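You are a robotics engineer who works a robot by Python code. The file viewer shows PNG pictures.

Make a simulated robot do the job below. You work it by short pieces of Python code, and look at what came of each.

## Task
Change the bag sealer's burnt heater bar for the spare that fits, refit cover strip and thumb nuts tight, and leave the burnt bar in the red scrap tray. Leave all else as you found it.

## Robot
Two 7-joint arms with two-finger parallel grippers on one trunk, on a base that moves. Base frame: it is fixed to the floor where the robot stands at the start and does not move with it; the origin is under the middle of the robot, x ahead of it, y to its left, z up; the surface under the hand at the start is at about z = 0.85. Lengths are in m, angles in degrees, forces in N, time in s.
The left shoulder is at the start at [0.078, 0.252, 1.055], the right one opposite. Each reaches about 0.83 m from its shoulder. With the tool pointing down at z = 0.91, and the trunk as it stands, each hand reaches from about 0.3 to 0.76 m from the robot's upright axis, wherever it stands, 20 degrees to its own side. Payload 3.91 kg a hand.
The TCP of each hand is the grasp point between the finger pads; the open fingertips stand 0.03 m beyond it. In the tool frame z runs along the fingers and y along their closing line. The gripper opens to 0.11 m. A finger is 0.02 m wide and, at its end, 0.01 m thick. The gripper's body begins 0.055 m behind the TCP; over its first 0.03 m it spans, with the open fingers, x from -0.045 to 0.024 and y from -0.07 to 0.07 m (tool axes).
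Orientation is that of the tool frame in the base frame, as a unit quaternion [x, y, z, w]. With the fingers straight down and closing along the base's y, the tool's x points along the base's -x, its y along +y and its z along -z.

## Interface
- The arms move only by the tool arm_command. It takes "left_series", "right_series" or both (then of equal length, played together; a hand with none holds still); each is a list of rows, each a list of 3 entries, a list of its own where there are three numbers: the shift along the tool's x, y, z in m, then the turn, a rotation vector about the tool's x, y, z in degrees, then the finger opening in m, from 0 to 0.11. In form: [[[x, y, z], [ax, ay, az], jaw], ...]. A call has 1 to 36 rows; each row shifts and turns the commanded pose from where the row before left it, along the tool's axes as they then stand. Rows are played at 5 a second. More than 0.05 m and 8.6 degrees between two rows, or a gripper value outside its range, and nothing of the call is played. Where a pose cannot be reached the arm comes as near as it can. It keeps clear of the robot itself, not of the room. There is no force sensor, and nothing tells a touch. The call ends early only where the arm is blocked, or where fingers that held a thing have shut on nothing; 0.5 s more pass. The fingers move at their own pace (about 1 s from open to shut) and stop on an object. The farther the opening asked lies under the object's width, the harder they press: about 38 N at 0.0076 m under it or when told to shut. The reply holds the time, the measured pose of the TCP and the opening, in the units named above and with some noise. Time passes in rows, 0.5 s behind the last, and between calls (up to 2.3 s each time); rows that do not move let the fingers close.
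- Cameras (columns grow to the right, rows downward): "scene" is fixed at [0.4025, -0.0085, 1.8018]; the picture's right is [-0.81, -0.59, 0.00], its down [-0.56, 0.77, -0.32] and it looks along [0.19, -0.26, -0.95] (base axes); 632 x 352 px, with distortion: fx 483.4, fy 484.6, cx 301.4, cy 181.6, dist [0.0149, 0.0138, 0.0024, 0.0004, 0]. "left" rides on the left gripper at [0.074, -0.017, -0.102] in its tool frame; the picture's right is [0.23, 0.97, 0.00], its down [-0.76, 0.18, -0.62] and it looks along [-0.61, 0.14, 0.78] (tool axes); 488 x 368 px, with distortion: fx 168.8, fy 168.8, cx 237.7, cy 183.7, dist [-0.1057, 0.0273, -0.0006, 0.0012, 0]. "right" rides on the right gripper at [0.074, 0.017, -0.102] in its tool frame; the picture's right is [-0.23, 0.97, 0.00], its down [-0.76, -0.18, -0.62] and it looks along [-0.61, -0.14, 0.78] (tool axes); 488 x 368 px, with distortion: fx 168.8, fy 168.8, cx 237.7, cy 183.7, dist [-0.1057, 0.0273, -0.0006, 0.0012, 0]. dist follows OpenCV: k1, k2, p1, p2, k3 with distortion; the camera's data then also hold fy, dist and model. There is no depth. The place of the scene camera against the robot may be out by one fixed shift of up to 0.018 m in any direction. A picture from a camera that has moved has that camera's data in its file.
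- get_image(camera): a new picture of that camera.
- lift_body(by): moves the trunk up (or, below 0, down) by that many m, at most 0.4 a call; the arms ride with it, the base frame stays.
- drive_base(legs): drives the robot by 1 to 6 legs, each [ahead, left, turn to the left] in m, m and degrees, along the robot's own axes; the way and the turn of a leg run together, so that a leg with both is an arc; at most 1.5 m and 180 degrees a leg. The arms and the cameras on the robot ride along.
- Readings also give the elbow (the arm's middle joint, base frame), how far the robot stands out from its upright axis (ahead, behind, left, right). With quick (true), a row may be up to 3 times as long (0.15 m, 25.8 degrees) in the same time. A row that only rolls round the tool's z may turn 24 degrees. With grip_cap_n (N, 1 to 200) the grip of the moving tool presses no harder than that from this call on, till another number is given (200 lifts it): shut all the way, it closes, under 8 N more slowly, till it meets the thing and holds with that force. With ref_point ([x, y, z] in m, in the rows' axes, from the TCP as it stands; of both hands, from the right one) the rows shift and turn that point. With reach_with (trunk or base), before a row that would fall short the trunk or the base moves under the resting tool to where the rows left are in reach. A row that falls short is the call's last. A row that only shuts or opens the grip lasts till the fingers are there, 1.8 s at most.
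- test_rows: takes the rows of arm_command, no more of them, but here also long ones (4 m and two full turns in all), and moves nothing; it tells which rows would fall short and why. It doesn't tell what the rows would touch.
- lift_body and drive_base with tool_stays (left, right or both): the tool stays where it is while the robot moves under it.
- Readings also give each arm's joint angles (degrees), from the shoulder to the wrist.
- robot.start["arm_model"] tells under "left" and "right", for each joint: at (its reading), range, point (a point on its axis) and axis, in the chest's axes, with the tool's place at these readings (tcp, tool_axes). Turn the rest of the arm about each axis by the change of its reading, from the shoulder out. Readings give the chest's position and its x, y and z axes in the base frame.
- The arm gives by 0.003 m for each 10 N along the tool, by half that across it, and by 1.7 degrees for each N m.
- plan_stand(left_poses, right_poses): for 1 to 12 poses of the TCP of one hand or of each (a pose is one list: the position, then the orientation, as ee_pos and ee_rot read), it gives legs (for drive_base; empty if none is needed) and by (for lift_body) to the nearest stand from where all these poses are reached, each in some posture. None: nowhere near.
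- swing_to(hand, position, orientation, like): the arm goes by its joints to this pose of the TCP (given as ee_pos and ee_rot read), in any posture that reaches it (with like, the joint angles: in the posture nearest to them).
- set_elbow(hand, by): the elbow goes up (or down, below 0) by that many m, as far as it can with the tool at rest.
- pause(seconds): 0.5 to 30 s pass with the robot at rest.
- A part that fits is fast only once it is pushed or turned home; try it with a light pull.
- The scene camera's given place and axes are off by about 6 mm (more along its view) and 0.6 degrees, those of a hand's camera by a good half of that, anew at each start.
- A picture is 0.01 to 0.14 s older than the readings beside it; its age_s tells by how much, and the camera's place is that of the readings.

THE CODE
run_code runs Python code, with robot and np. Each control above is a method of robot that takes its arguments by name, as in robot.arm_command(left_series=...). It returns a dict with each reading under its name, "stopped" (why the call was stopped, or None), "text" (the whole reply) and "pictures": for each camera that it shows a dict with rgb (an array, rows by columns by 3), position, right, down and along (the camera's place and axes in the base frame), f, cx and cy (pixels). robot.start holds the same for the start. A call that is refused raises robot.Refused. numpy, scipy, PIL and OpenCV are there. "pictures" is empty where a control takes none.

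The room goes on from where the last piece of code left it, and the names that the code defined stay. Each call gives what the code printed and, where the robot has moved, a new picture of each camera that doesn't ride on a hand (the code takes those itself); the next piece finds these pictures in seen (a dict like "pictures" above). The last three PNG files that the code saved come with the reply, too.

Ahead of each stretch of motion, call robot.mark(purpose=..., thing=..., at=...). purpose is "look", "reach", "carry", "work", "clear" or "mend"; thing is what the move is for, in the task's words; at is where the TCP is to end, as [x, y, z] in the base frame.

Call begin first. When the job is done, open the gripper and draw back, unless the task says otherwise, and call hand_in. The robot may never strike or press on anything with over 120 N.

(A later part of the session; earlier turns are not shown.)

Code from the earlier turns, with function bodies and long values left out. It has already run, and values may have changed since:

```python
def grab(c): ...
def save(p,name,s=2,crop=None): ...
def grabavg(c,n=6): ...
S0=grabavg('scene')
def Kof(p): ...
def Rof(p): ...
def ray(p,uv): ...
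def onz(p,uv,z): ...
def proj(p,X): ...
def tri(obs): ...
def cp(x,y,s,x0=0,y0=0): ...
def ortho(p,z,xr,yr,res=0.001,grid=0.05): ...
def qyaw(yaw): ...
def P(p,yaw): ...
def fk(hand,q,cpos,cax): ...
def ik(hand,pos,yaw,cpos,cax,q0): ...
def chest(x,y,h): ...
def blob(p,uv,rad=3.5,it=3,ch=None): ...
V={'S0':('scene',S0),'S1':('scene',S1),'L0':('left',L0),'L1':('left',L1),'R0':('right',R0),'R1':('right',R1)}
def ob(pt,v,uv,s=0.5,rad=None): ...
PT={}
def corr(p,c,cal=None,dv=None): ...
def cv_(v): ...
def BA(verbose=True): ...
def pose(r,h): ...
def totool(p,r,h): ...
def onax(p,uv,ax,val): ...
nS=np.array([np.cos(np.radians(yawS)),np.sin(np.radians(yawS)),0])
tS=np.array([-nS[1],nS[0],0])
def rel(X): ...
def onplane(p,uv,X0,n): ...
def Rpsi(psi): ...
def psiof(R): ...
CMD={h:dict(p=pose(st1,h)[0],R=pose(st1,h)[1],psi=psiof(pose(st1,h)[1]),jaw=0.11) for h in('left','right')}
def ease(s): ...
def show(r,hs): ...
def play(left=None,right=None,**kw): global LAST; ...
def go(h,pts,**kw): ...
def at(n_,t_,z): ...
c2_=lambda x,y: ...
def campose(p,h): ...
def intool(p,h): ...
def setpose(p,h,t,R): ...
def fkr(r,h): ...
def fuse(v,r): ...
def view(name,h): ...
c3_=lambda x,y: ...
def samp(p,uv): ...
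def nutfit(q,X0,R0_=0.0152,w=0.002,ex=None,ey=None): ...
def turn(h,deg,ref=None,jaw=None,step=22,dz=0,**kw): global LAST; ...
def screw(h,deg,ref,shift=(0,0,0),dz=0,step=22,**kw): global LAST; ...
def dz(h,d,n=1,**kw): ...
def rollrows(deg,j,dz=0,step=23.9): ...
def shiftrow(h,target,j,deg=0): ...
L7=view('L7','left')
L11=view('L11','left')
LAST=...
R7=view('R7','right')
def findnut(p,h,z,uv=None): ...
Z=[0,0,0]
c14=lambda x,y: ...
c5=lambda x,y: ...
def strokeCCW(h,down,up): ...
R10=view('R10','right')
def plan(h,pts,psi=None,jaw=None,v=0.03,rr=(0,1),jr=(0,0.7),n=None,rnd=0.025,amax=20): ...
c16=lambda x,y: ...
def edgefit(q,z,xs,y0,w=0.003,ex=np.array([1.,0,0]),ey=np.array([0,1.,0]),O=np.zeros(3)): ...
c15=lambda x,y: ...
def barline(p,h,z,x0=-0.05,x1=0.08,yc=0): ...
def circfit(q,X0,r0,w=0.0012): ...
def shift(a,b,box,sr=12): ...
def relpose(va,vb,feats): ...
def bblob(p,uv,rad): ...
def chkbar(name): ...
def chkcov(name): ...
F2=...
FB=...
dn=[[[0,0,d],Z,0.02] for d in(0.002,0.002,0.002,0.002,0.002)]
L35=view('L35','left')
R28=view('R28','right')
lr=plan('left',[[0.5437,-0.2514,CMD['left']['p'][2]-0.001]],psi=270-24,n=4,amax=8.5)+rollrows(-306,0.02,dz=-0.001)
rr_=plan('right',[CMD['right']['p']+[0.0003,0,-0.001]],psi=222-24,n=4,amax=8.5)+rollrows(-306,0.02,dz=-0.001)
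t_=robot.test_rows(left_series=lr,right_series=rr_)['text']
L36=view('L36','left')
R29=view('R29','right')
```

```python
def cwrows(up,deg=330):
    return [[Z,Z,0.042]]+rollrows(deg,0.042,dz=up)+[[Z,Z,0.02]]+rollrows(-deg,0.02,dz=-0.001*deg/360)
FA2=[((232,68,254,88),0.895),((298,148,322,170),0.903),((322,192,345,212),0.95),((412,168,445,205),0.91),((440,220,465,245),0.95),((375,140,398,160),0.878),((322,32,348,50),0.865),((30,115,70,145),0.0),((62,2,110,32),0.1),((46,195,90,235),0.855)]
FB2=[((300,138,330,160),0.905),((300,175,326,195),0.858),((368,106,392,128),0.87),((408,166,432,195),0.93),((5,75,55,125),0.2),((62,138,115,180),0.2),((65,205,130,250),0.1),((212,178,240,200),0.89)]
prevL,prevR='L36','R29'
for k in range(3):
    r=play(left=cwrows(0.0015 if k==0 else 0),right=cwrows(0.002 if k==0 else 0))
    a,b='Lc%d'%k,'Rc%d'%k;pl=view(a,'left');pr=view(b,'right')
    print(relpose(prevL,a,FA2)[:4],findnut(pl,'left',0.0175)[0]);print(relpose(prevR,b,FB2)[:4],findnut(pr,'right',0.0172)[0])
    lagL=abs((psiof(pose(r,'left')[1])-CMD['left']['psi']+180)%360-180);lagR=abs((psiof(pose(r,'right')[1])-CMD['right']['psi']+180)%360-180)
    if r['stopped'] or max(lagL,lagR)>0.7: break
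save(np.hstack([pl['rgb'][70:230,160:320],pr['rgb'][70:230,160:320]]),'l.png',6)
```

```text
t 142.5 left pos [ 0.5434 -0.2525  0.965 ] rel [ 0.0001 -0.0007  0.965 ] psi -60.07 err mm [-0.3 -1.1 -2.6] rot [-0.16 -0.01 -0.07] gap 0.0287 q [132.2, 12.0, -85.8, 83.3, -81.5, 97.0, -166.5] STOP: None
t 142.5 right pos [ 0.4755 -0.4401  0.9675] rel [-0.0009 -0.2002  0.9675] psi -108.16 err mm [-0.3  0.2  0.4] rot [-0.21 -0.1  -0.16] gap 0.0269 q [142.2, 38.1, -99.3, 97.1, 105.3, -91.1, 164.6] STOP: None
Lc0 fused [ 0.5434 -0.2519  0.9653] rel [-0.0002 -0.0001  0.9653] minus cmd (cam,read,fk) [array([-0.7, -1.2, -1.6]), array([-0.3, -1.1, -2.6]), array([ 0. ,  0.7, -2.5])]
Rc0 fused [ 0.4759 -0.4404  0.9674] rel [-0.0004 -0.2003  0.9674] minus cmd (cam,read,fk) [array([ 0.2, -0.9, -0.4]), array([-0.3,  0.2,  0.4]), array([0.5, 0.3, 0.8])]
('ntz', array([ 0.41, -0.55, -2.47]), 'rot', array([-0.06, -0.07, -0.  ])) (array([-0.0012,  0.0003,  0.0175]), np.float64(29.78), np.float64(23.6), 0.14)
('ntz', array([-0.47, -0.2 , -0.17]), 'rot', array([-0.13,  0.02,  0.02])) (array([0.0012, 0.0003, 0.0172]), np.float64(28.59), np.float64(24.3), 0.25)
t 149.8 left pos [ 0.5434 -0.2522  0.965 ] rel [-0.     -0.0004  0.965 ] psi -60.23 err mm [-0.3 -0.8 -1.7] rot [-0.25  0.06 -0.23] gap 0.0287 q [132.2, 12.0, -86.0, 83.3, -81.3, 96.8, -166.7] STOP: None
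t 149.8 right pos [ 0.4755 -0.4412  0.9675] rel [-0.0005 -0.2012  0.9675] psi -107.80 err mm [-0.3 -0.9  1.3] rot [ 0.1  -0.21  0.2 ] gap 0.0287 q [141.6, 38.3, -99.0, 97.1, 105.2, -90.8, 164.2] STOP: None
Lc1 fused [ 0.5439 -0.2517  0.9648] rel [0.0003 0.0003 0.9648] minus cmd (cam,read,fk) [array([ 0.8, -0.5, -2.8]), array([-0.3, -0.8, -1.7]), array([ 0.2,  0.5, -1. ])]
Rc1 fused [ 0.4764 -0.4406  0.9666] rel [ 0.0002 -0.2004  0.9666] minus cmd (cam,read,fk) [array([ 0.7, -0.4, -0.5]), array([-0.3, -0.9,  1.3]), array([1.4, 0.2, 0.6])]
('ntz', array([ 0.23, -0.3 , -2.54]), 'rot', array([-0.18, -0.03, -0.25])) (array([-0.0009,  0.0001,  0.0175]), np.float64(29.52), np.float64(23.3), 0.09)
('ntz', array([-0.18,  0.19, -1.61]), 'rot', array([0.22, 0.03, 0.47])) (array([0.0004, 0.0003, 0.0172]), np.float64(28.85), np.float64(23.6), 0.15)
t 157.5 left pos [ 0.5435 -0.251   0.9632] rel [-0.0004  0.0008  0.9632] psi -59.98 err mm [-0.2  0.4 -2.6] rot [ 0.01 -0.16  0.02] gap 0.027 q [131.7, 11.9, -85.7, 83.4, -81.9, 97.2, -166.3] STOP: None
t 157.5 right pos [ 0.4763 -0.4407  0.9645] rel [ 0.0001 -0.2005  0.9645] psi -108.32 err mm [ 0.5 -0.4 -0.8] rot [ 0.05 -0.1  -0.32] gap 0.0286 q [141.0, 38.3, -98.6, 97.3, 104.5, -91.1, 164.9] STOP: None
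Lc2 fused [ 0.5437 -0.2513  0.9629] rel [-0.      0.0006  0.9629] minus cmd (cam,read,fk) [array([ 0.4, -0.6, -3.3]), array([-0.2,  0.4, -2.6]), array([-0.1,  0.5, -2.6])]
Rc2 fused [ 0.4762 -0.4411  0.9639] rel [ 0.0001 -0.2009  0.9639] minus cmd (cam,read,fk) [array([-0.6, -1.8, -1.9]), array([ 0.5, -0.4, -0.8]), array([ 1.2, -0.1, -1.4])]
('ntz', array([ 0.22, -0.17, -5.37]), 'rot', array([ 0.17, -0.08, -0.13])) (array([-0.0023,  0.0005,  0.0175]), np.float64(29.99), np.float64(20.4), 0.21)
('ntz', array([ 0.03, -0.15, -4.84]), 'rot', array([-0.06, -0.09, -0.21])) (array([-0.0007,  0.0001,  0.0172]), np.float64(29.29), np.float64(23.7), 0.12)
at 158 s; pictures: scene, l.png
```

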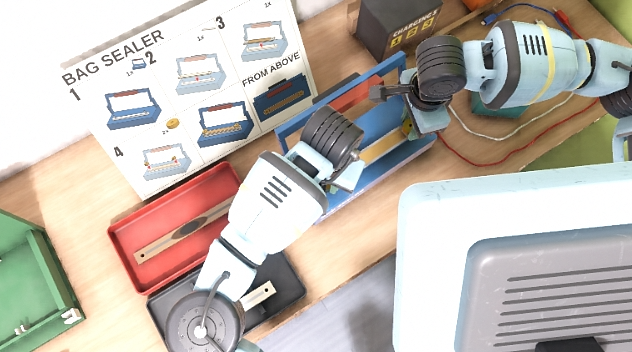

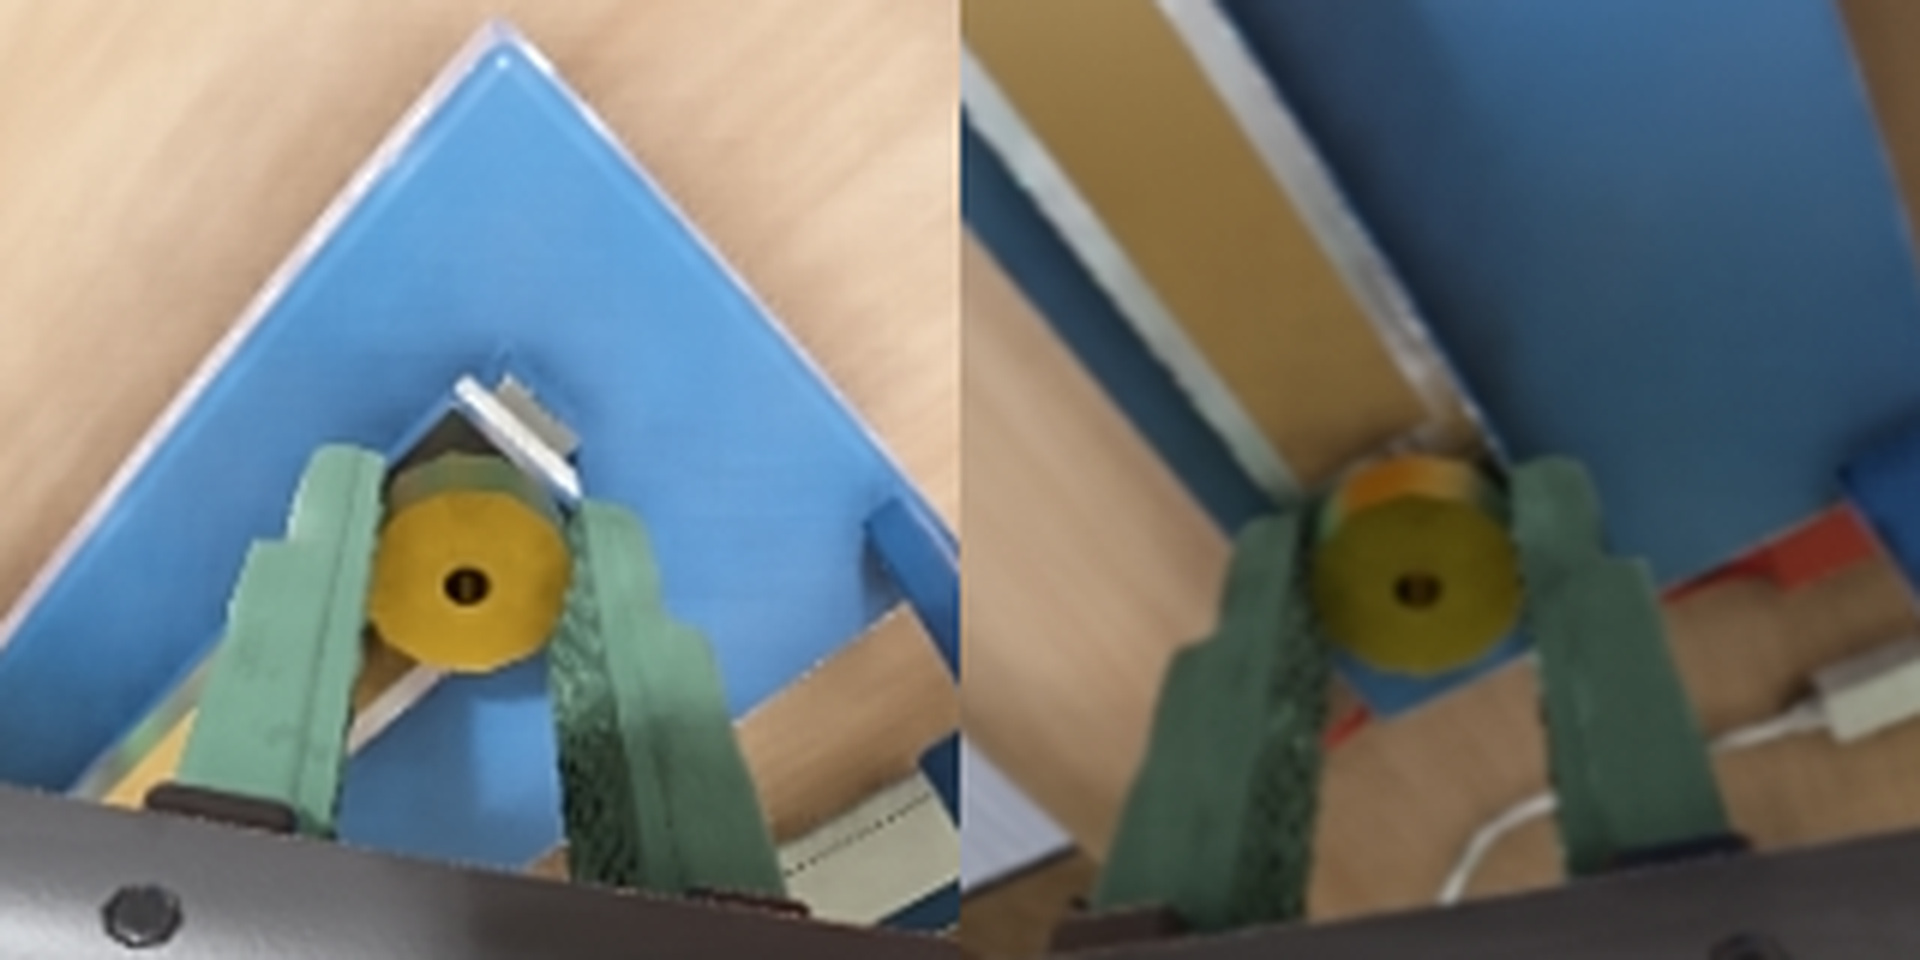

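```python
def lag(h): return (psiof(pose(LAST,h)[1])-CMD[h]['psi']+180)%360-180
def state():
    out=[]
    for h in('left','right'):
        p=grabavg(h,3);f=findnut(p,h,0.0175)[0];out.append(p);print('   ',h,'cmd psi %.0f lag %.2f'%(CMD[h]['psi'],lag(h)),'gap',LAST[h+'_finger_gap'],f)
    return out
def lastrows(up): return [[Z,Z,0.042]]+rollrows(330,0.042,dz=up)+[[Z,Z,0.02]]+rollrows(-92,0.02,dz=-0.00025)
play(left=lastrows(0.002),right=lastrows(0.001));IM=[state()]
while not LAST['stopped'] and max(lag('left'),lag('right'))<0.6 and CMD['left']['psi']>110:
    play(left=rollrows(-20,0.02),right=rollrows(-20,0.02));IM.append(state())
save(np.vstack([np.hstack([x[i]['rgb'][135:195,208:268] for x in IM]) for i in(0,1)]),'l.png',6)
```

```text
t 163.1 left pos [ 0.5437 -0.2524  0.9654] rel [ 0.0003 -0.0005  0.9654] psi 177.48 err mm [ 0.  -1.  -2.1] rot [-0.25 -0.07 -0.52] gap 0.0289 q [143.9, 11.1, -102.7, 83.3, -68.1, 84.5, 67.7] STOP: None
t 163.1 right pos [ 0.4755 -0.4403  0.9659] rel [-0.0008 -0.2004  0.9659] psi 129.83 err mm [-0.3 -0.  -0.1] rot [ 0.19 -0.13 -0.17] gap 0.0269 q [130.7, 38.4, -84.3, 97.1, 97.9, -99.6, -71.7] STOP: None
    left cmd psi 178 lag -0.52 gap 0.0289 (array([-0.0007,  0.0002,  0.0175]), np.float64(29.29), np.float64(21.6), 0.11)
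    right cmd psi 130 lag -0.17 gap 0.0269 (array([0.0002, 0.0006, 0.0175]), np.float64(29.48), np.float64(22.4), 0.09)
t 163.8 left pos [ 0.5437 -0.2525  0.9654] rel [ 0.0003 -0.0006  0.9654] psi 157.69 err mm [ 0.  -1.1 -2.1] rot [-0.11  0.04 -0.31] gap 0.0288 q [143.3, 11.3, -101.6, 83.2, -68.8, 85.3, 48.2] STOP: None
t 163.8 right pos [ 0.4757 -0.4402  0.9658] rel [-0.0007 -0.2002  0.9658] psi 109.79 err mm [-0.1  0.1 -0.2] rot [ 0.32 -0.16 -0.21] gap 0.0269 q [131.9, 38.5, -85.8, 97.1, 98.7, -98.7, -51.7] STOP: None
    left cmd psi 158 lag -0.31 gap 0.0288 (array([-0.0008,  0.0001,  0.0175]), np.float64(29.54), np.float64(23.2), 0.07)
    right cmd psi 110 lag -0.21 gap 0.0269 (array([0.0002, 0.0007, 0.0175]), np.float64(29.35), np.float64(22.1), 0.12)
t 164.4 left pos [ 0.5425 -0.2503  0.9646] rel [-0.0015  0.0011  0.9646] psi 137.78 err mm [-1.2  1.1 -2.9] rot [-0.22 -0.14 -0.22] gap 0.0283 q [141.9, 11.7, -99.3, 83.5, -70.8, 87.0, 29.0] STOP: None
t 164.4 right pos [ 0.4759 -0.4403  0.9658] rel [-0.0004 -0.2002  0.9658] psi 90.35 err mm [ 0.1 -0.  -0.2] rot [ 0.39 -0.15  0.35] gap 0.0269 q [133.4, 38.5, -87.5, 97.0, 99.6, -97.7, -32.3] STOP: None
    left cmd psi 138 lag -0.22 gap 0.0283 (array([0.0001, 0.0001, 0.0175]), np.float64(29.86), np.float64(16.4), 0.07)
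    right cmd psi 90 lag 0.35 gap 0.0269 (array([0.0002, 0.0006, 0.0175]), np.float64(29.28), np.float64(22.2), 0.16)
t 165.1 left pos [ 0.5429 -0.2508  0.9647] rel [-0.001   0.0008  0.9647] psi 118.07 err mm [-0.8  0.6 -2.8] rot [-0.17  0.15  0.07] gap 0.0272 q [140.3, 11.8, -97.1, 83.2, -72.4, 88.6, 9.6] STOP: None
t 165.1 right pos [ 0.4759 -0.4407  0.9657] rel [-0.0003 -0.2006  0.9657] psi 70.81 err mm [ 0.1 -0.4 -0.3] rot [ 0.35 -0.21  0.81] gap 0.0269 q [133.4, 38.6, -87.5, 97.0, 99.6, -97.6, -13.0] STOP: None
    left cmd psi 118 lag 0.07 gap 0.0272 (array([-0.0005,  0.    ,  0.0175]), np.float64(29.73), np.float64(8.0), 0.13)
    right cmd psi 70 lag 0.81 gap 0.0269 (array([-0.0002,  0.0006,  0.0175]), np.float64(29.44), np.float64(21.6), 0.08)
at 165 s; pictures: scene, l.png
```

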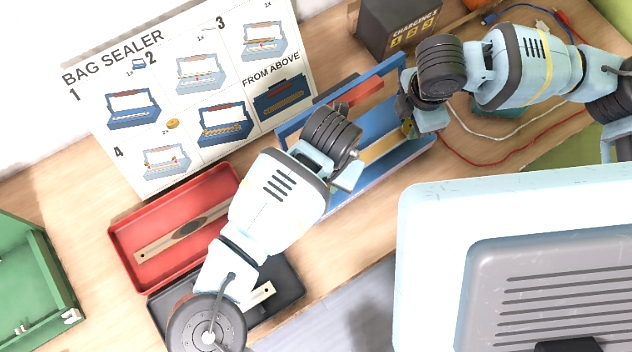

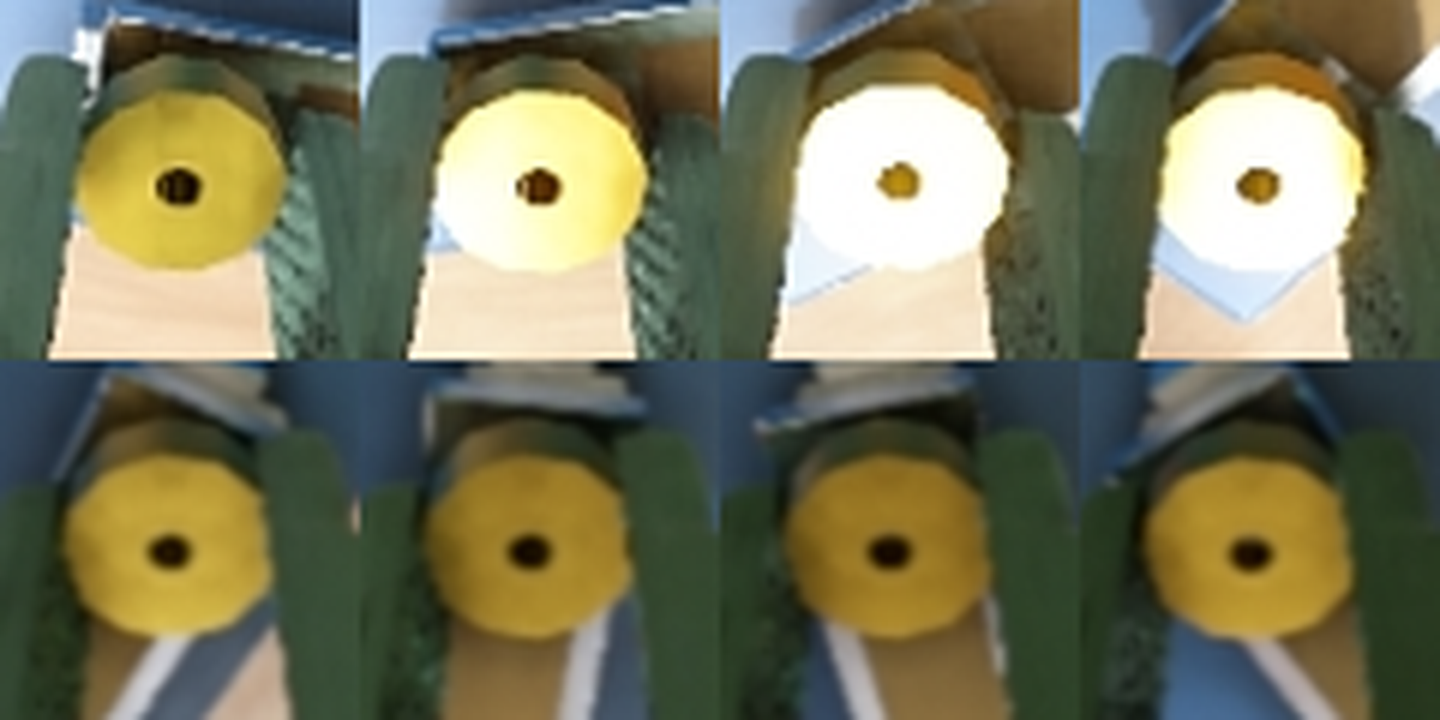

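```python
IM=[state()]
play(left=rollrows(-20,0.01),right=rollrows(-20,0.01));IM.append(state())
save(np.vstack([np.hstack([x[i]['rgb'][135:195,208:268] for x in IM]) for i in(0,1)]),'l.png',8)
```

```text
left cmd psi 118 lag 0.07 gap 0.0272 (array([-0.0005,  0.0001,  0.0175]), np.float64(29.71), np.float64(7.9), 0.12)
    right cmd psi 70 lag 0.81 gap 0.0269 (array([-0.0002,  0.0005,  0.0175]), np.float64(29.46), np.float64(21.6), 0.08)
t 165.7 left pos [ 0.543  -0.2505  0.9646] rel [-0.001   0.0011  0.9646] psi 98.76 err mm [-0.7  0.9 -2.9] rot [-0.22  0.27  0.76] gap 0.0273 q [139.0, 12.0, -95.3, 83.2, -73.8, 90.0, -9.3] STOP: None
t 165.7 right pos [ 0.4746 -0.4412  0.9651] rel [-0.0014 -0.2015  0.9651] psi 51.21 err mm [-1.2 -0.9 -0.9] rot [ 0.28 -0.16  1.21] gap 0.0279 q [134.8, 38.7, -89.5, 97.1, 100.6, -96.6, 6.5] STOP: None
    left cmd psi 98 lag 0.76 gap 0.0273 (array([-0.    ,  0.0001,  0.0175]), np.float64(29.46), np.float64(6.6), 0.13)
    right cmd psi 50 lag 1.21 gap 0.0279 (array([-0.0013,  0.0007,  0.0175]), np.float64(29.43), np.float64(16.2), 0.06)
at 166 s; pictures: scene, l.png
```

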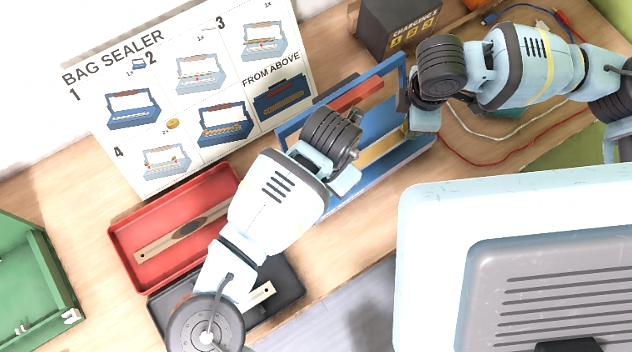

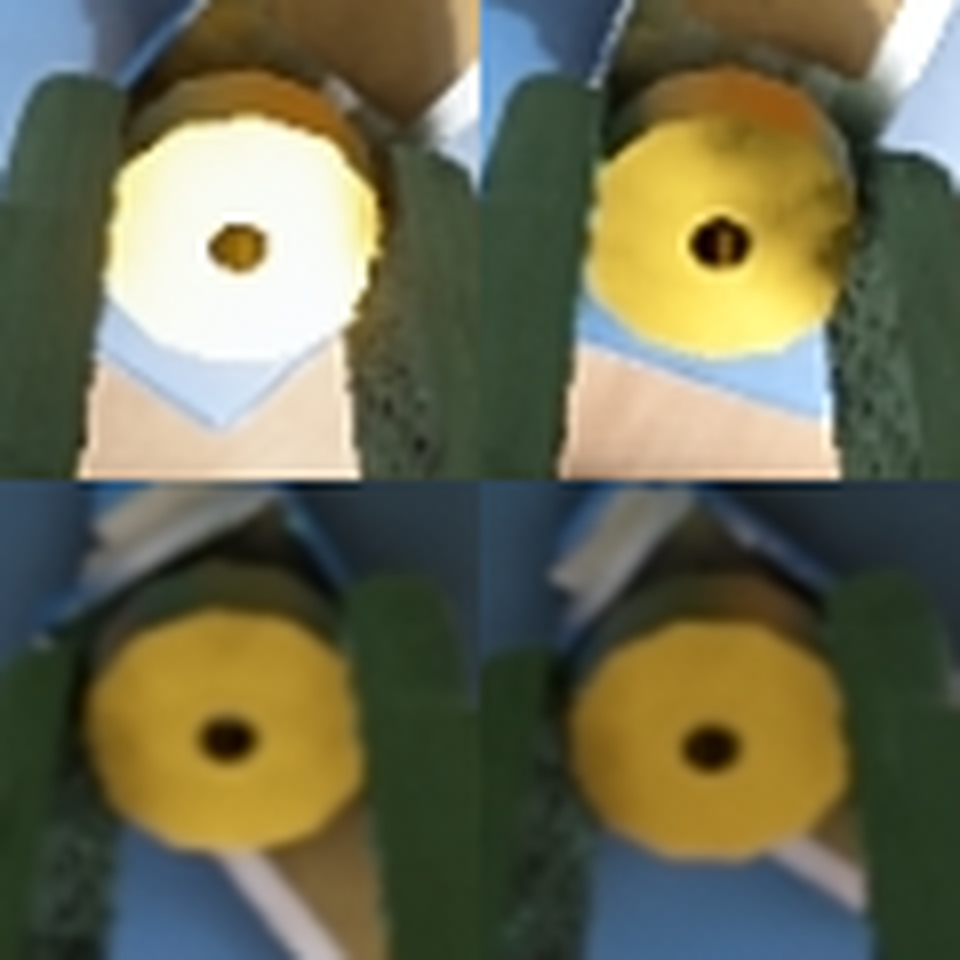

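```python
play(left=rollrows(-16,0.01),right=rollrows(-14,0.01));IM.append(state())
save(np.vstack([np.hstack([x[i]['rgb'][135:195,208:268] for x in IM]) for i in(0,1)]),'l.png',8)
```

```text
t 166.3 left pos [ 0.5449 -0.2508  0.9654] rel [0.0009 0.0014 0.9654] psi 82.97 err mm [ 1.2  0.6 -2.1] rot [-0.22  0.14  0.97] gap 0.0284 q [137.9, 12.2, -93.8, 83.2, -75.1, 91.2, -25.0] STOP: None
t 166.3 right pos [ 0.4749 -0.4409  0.9651] rel [-0.0012 -0.2011  0.9651] psi 36.65 err mm [-0.9 -0.6 -0.9] rot [ 0.24 -0.08  0.65] gap 0.0293 q [134.9, 38.6, -89.6, 97.0, 100.7, -96.6, 20.9] STOP: None
    left cmd psi 82 lag 0.97 gap 0.0284 (array([0.0013, 0.0001, 0.0175]), np.float64(29.27), np.float64(28.7), 0.13)
    right cmd psi 36 lag 0.65 gap 0.0293 (array([-0.0012,  0.0005,  0.0175]), np.float64(29.52), np.float64(1.4), 0.09)
at 166 s; pictures: scene, l.png
```

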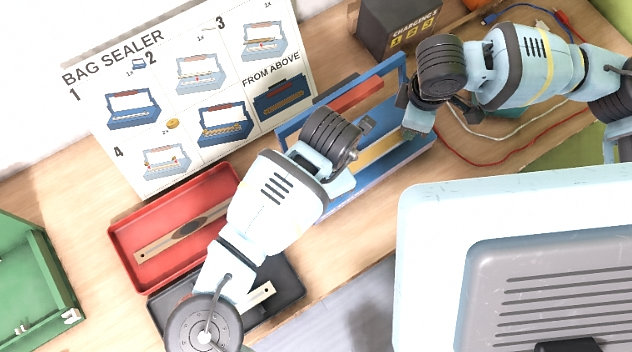

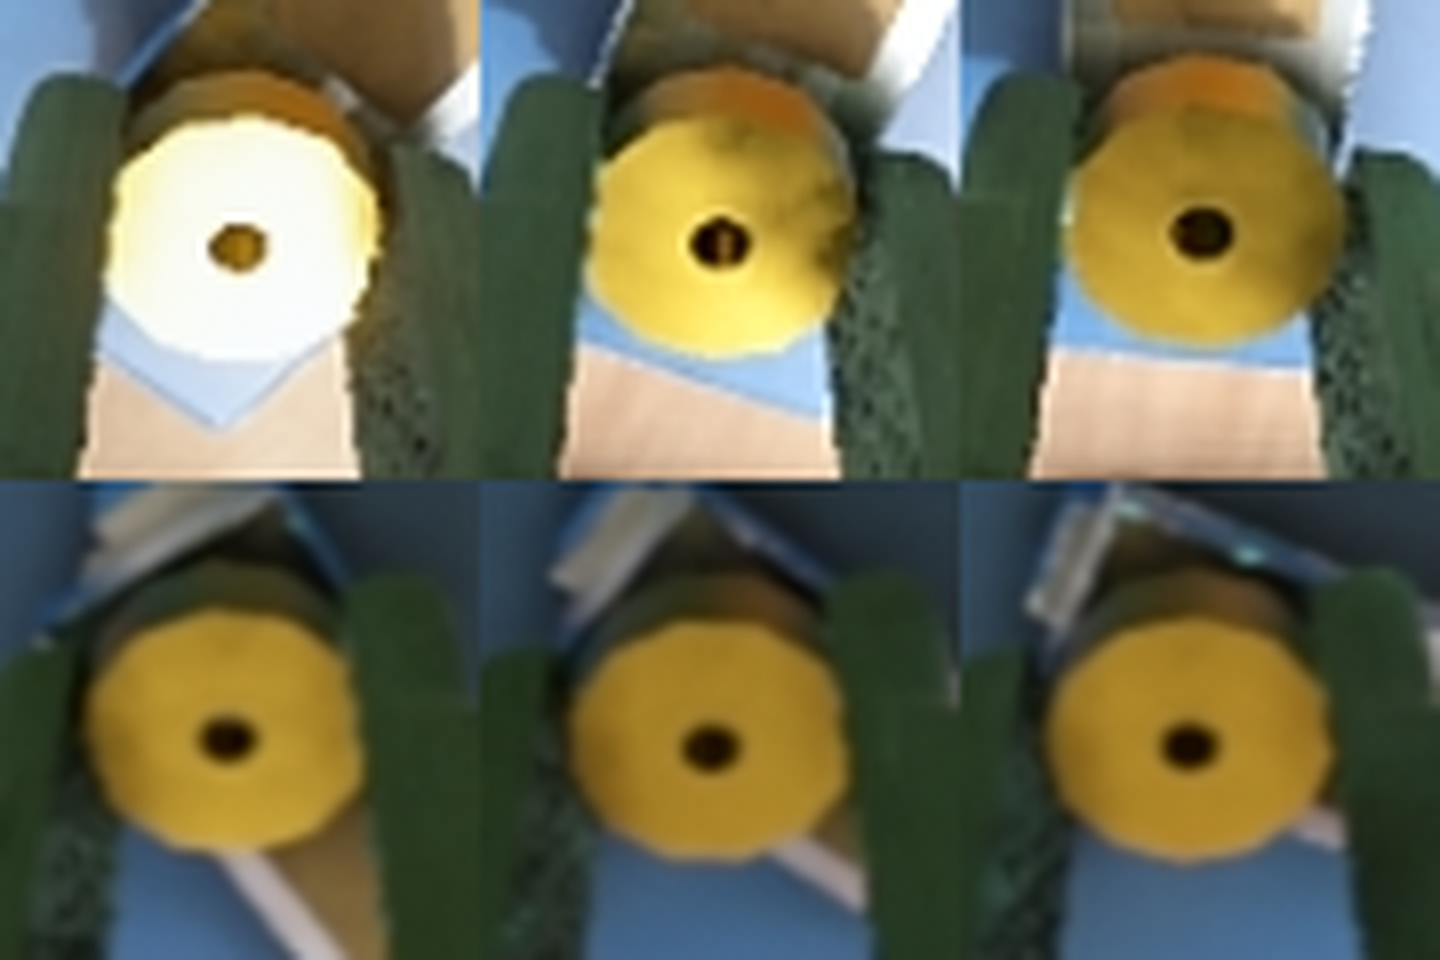

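```python
eL=at(-0.11,0.11,1.06);eR=at(-0.10,-0.27,1.07)
robot.mark(purpose='clear',thing='both thumb nuts',at=eL.tolist())
play(left=[[Z,Z,0.05]],right=[[Z,Z,0.05]]);L40=view('L40','left');R40=view('R40','right')
lr=plan('left',[CMD['left']['p']+[0,0,0.035],eL],jaw=0.08,jr=(0.5,1),n=7,rnd=0.02);rr_=plan('right',[CMD['right']['p']+[0,0,0.035],eR],jaw=0.08,jr=(0.5,1),n=7,rnd=0.02)
t_=robot.test_rows(left_series=lr,right_series=rr_)['text'];print(t_)
if t_.startswith('every'): play(left=lr,right=rr_)
```

```text
t 167.7 left pos [ 0.5448 -0.2508  0.9632] rel [0.0008 0.0014 0.9632] psi 81.73 err mm [ 1.1  0.6 -4.3] rot [-0.06  0.1  -0.27] gap 0.0501 q [137.8, 12.1, -93.8, 83.1, -75.2, 91.1, -26.1] STOP: None
t 167.7 right pos [ 0.4771 -0.4397  0.9647] rel [ 0.0005 -0.1993  0.9647] psi 36.07 err mm [ 1.3  0.6 -1.3] rot [0.23 0.03 0.07] gap 0.0498 q [134.8, 38.7, -89.6, 96.9, 100.6, -96.5, 21.3] STOP: None
L40 fused [ 0.545  -0.2515  0.9633] rel [0.0013 0.0008 0.9633] minus cmd (cam,read,fk) [array([ 1.3, -0.4, -4.1]), array([ 1.1,  0.6, -4.3]), array([ 1.6, -0.6, -4.3])]
R40 fused [ 0.4768 -0.4414  0.9648] rel [ 0.0008 -0.2009  0.9648] minus cmd (cam,read,fk) [array([ 0.3, -1.5, -0.9]), array([ 1.3,  0.6, -1.3]), array([ 1.5, -2.4, -1.4])]
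every row is in reach
t 169.5 left pos [ 0.478  -0.1111  1.0565] rel [-0.109   0.1105  1.0565] psi 81.73 err mm [ 1.1  0.2 -3.5] rot [-0.1  -0.06 -0.27] gap 0.0803 q [149.5, 33.7, -86.5, 111.5, -62.4, 98.4, -16.3] STOP: None
t 169.5 right pos [ 0.3591 -0.4733  1.0718] rel [-0.0994 -0.2706  1.0718] psi 36.07 err mm [ 0.4 -0.7  1.8] rot [0.11 0.02 0.07] gap 0.0805 q [146.9, 53.7, -82.7, 111.1, 114.2, -109.0, 24.9] STOP: None
at 169 s; pictures: scene
```

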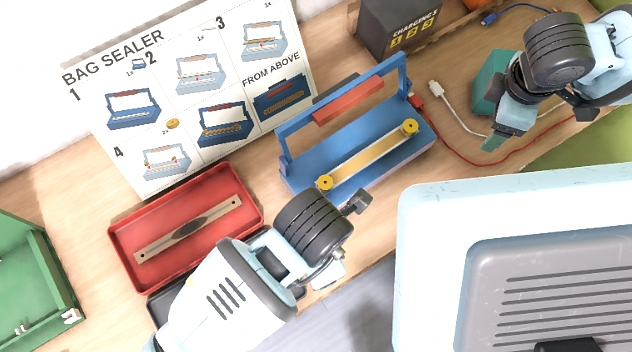

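```python
SF=grabavg('scene',6);LF=view('LF','left');RF=view('RF','right')
V['SF']=('scene',SF)
for n in('nA','nB'): print(n,nutfit(cv_('S0'),PT[n],w=0.003),nutfit(cv_('SF'),PT[n],w=0.003))
for v,n in(('L40','nA'),('R40','nB')): print(v,nutfit(cv_(v),onz(cv_(v),findnut(V[v][1],V[v][0],0.0175)[1],0.948),ex=nS,ey=tS),PT[n])
save(np.vstack([S0['rgb'],SF['rgb']]),'s.png',2.4);save(np.hstack([S0['rgb'][70:220,280:440],SF['rgb'][70:220,280:440]]),'r.png',6);save(np.hstack([LF['rgb'],RF['rgb']]),'l.png',2)
```

```text
LF fused [ 0.4784 -0.1119  1.0566] rel [-0.1084  0.11    1.0566] minus cmd (cam,read,fk) [array([ 1.8, -1. , -3.8]), array([ 1.1,  0.2, -3.5]), array([ 1.7, -1. , -2.9])]
RF fused [ 0.3591 -0.473   1.0706] rel [-0.0994 -0.2703  1.0706] minus cmd (cam,read,fk) [array([-0.5,  0.1, -0.4]), array([ 0.4, -0.7,  1.8]), array([ 1.4, -0.7,  0.5])]
nA (array([ 0.544 , -0.2516,  0.9479]), np.float64(29.44), np.float64(4.9), 0.13) (array([ 0.5439, -0.2515,  0.9479]), np.float64(29.25), np.float64(6.2), 0.14)
nB (array([ 0.477 , -0.4399,  0.9481]), np.float64(29.47), np.float64(23.1), 0.11) (array([ 0.4772, -0.4401,  0.9481]), np.float64(29.38), np.float64(18.2), 0.11)
L40 (array([ 0.5436, -0.2525,  0.948 ]), np.float64(28.98), np.float64(24.2), 0.09) [ 0.5436 -0.2518  0.9479]
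R40 (array([ 0.4773, -0.4393,  0.948 ]), np.float64(29.68), np.float64(4.5), 0.07) [ 0.4768 -0.4401  0.9481]
at 169 s; pictures: s.png, r.png, l.png
```

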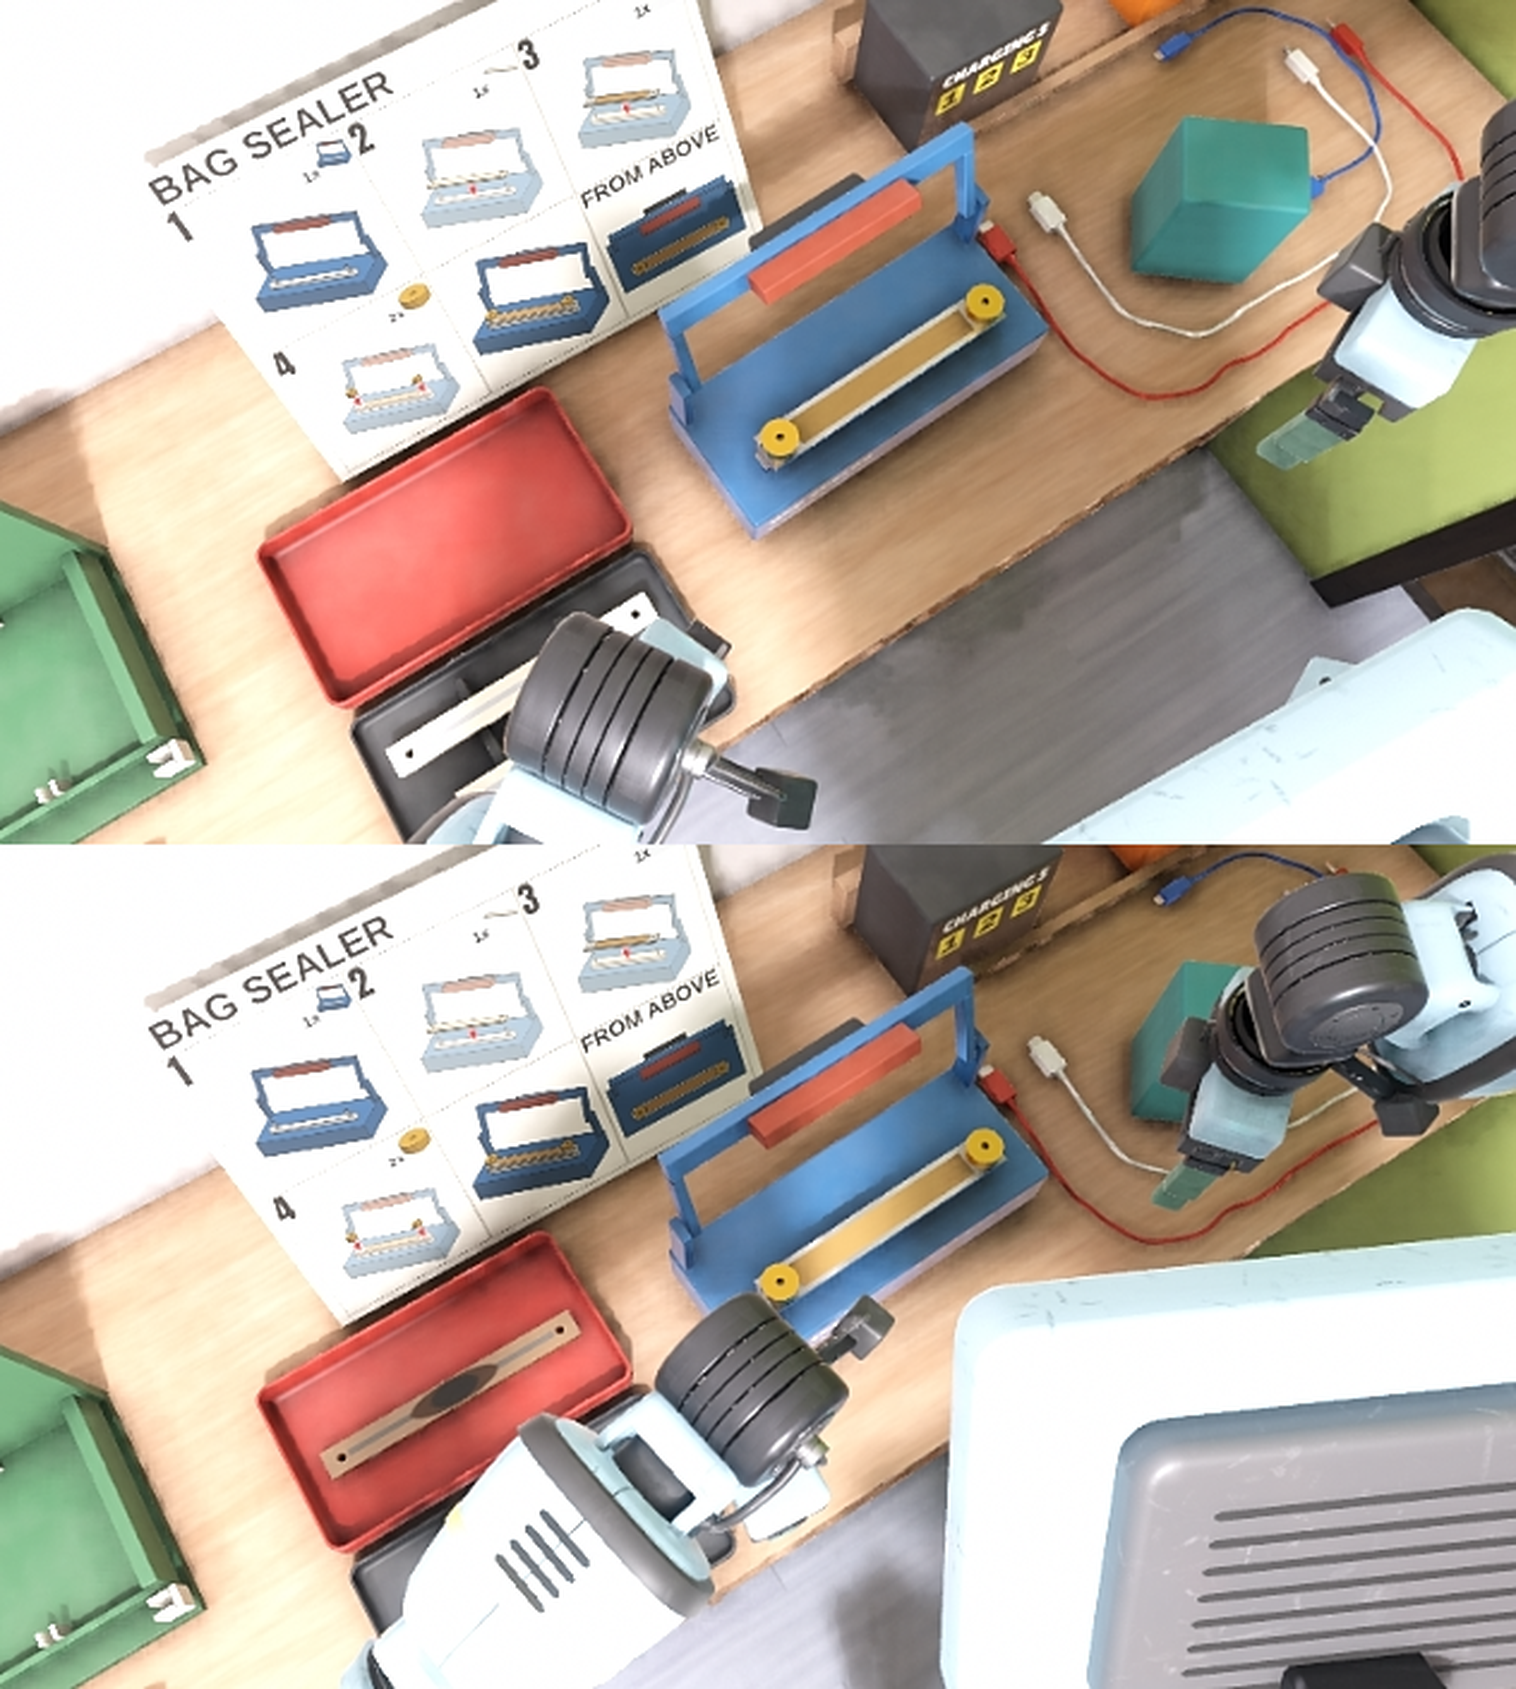

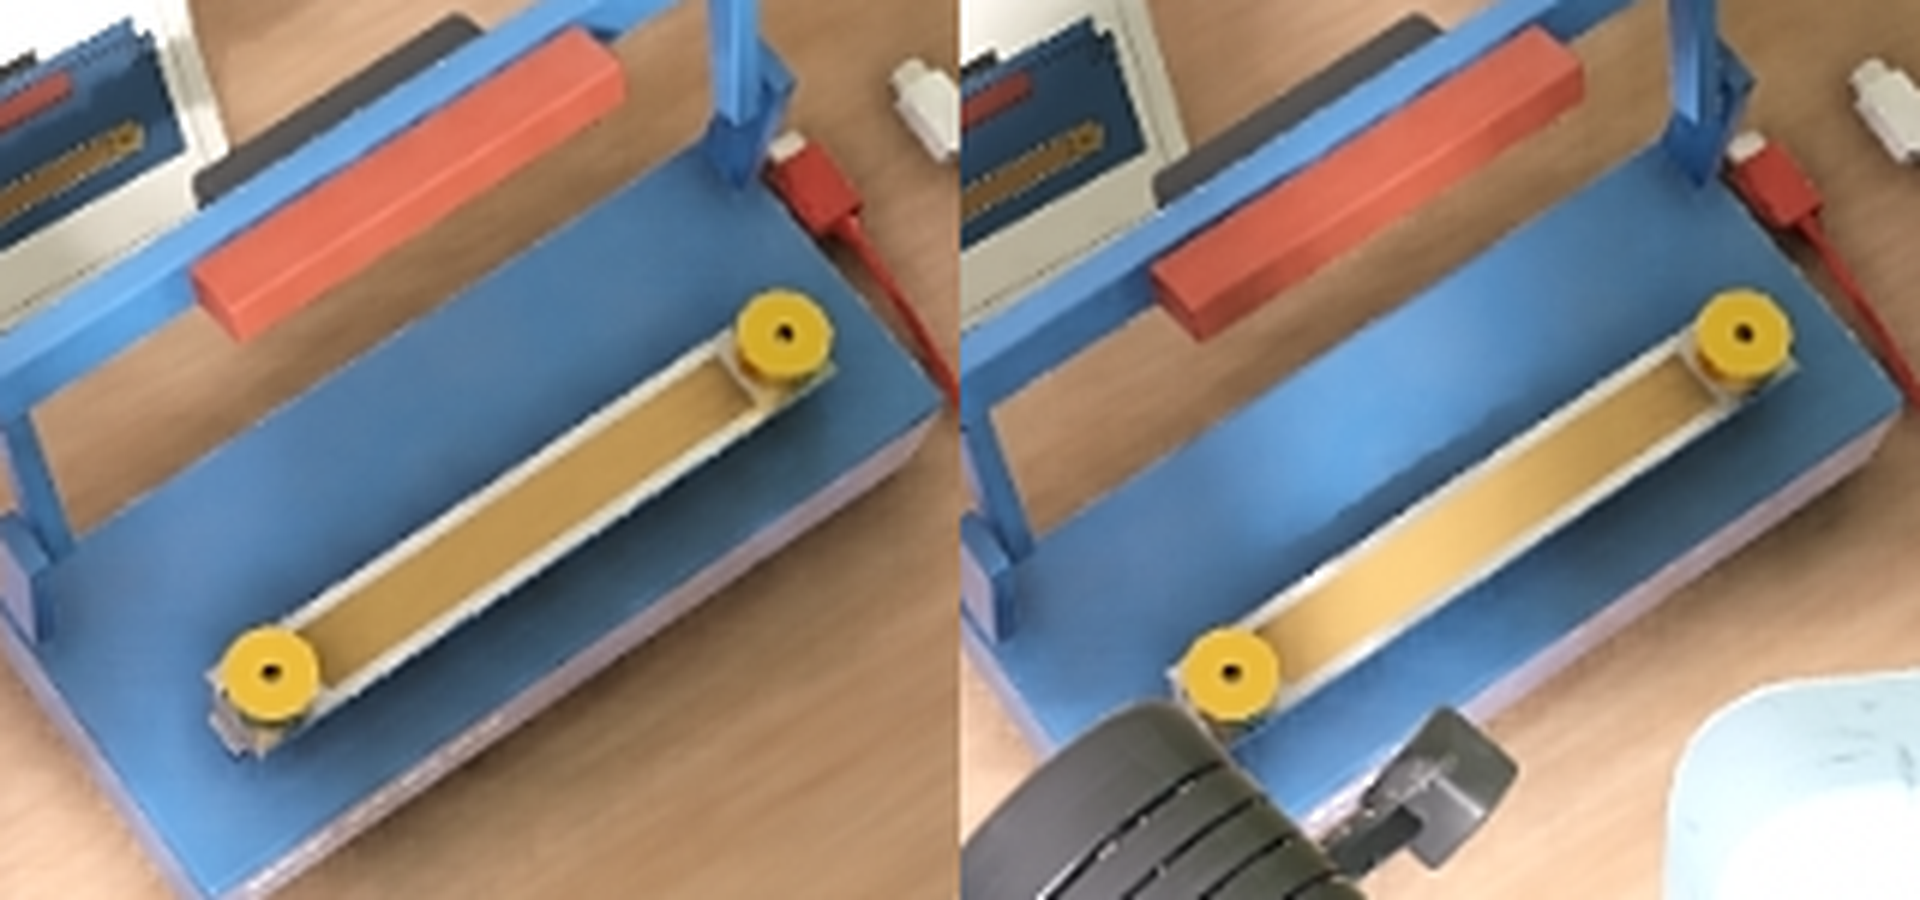

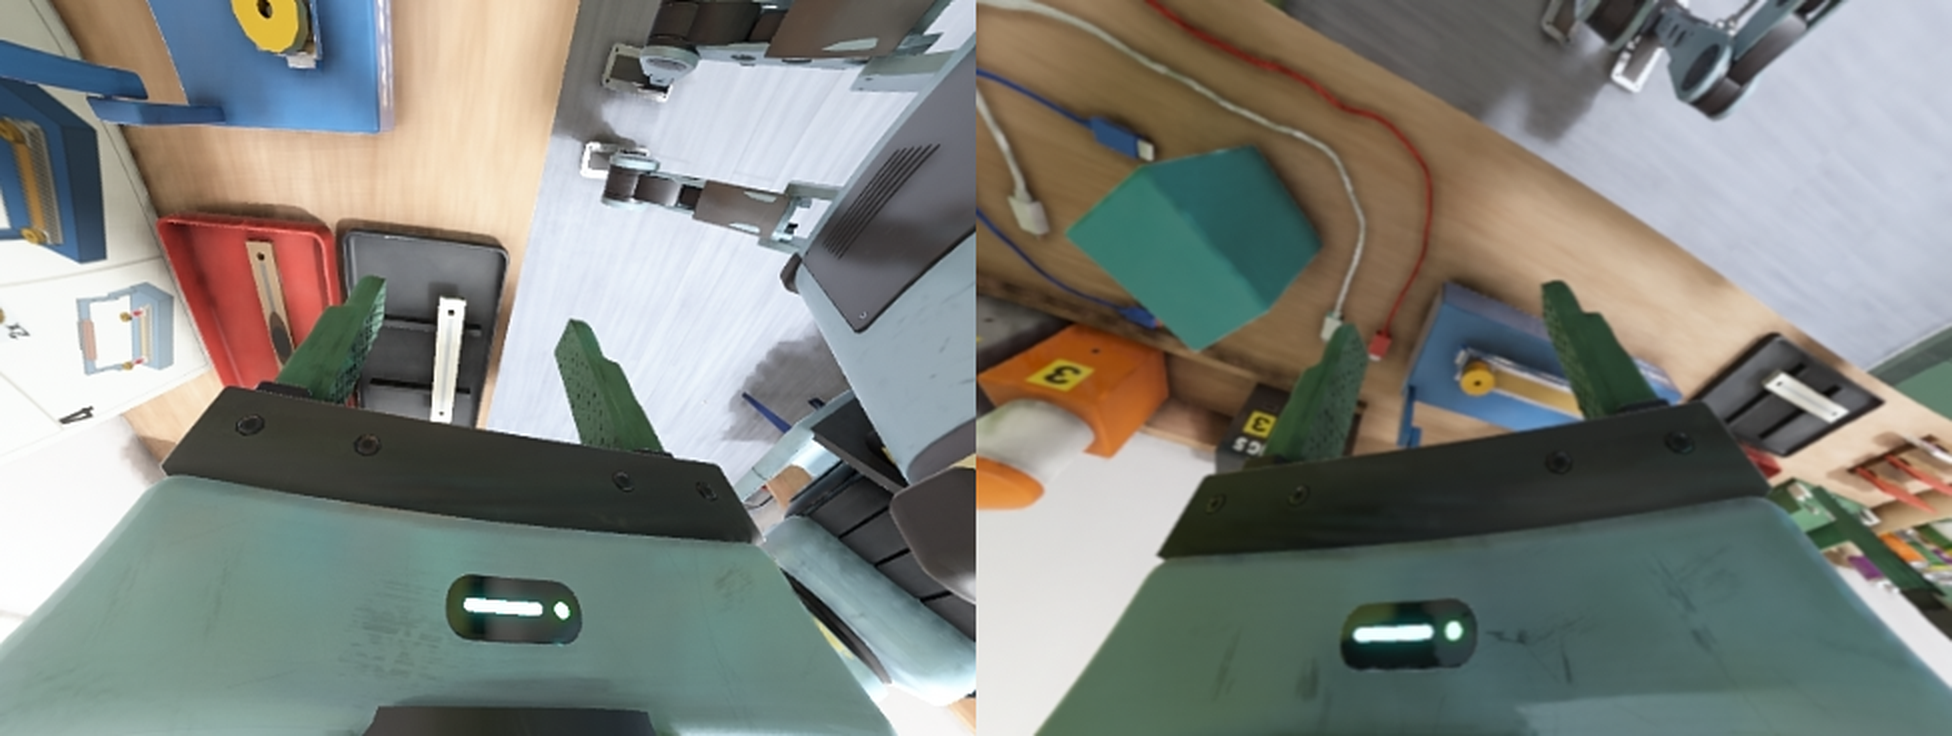

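Request:
hand_in()

```text
Handed in.
```

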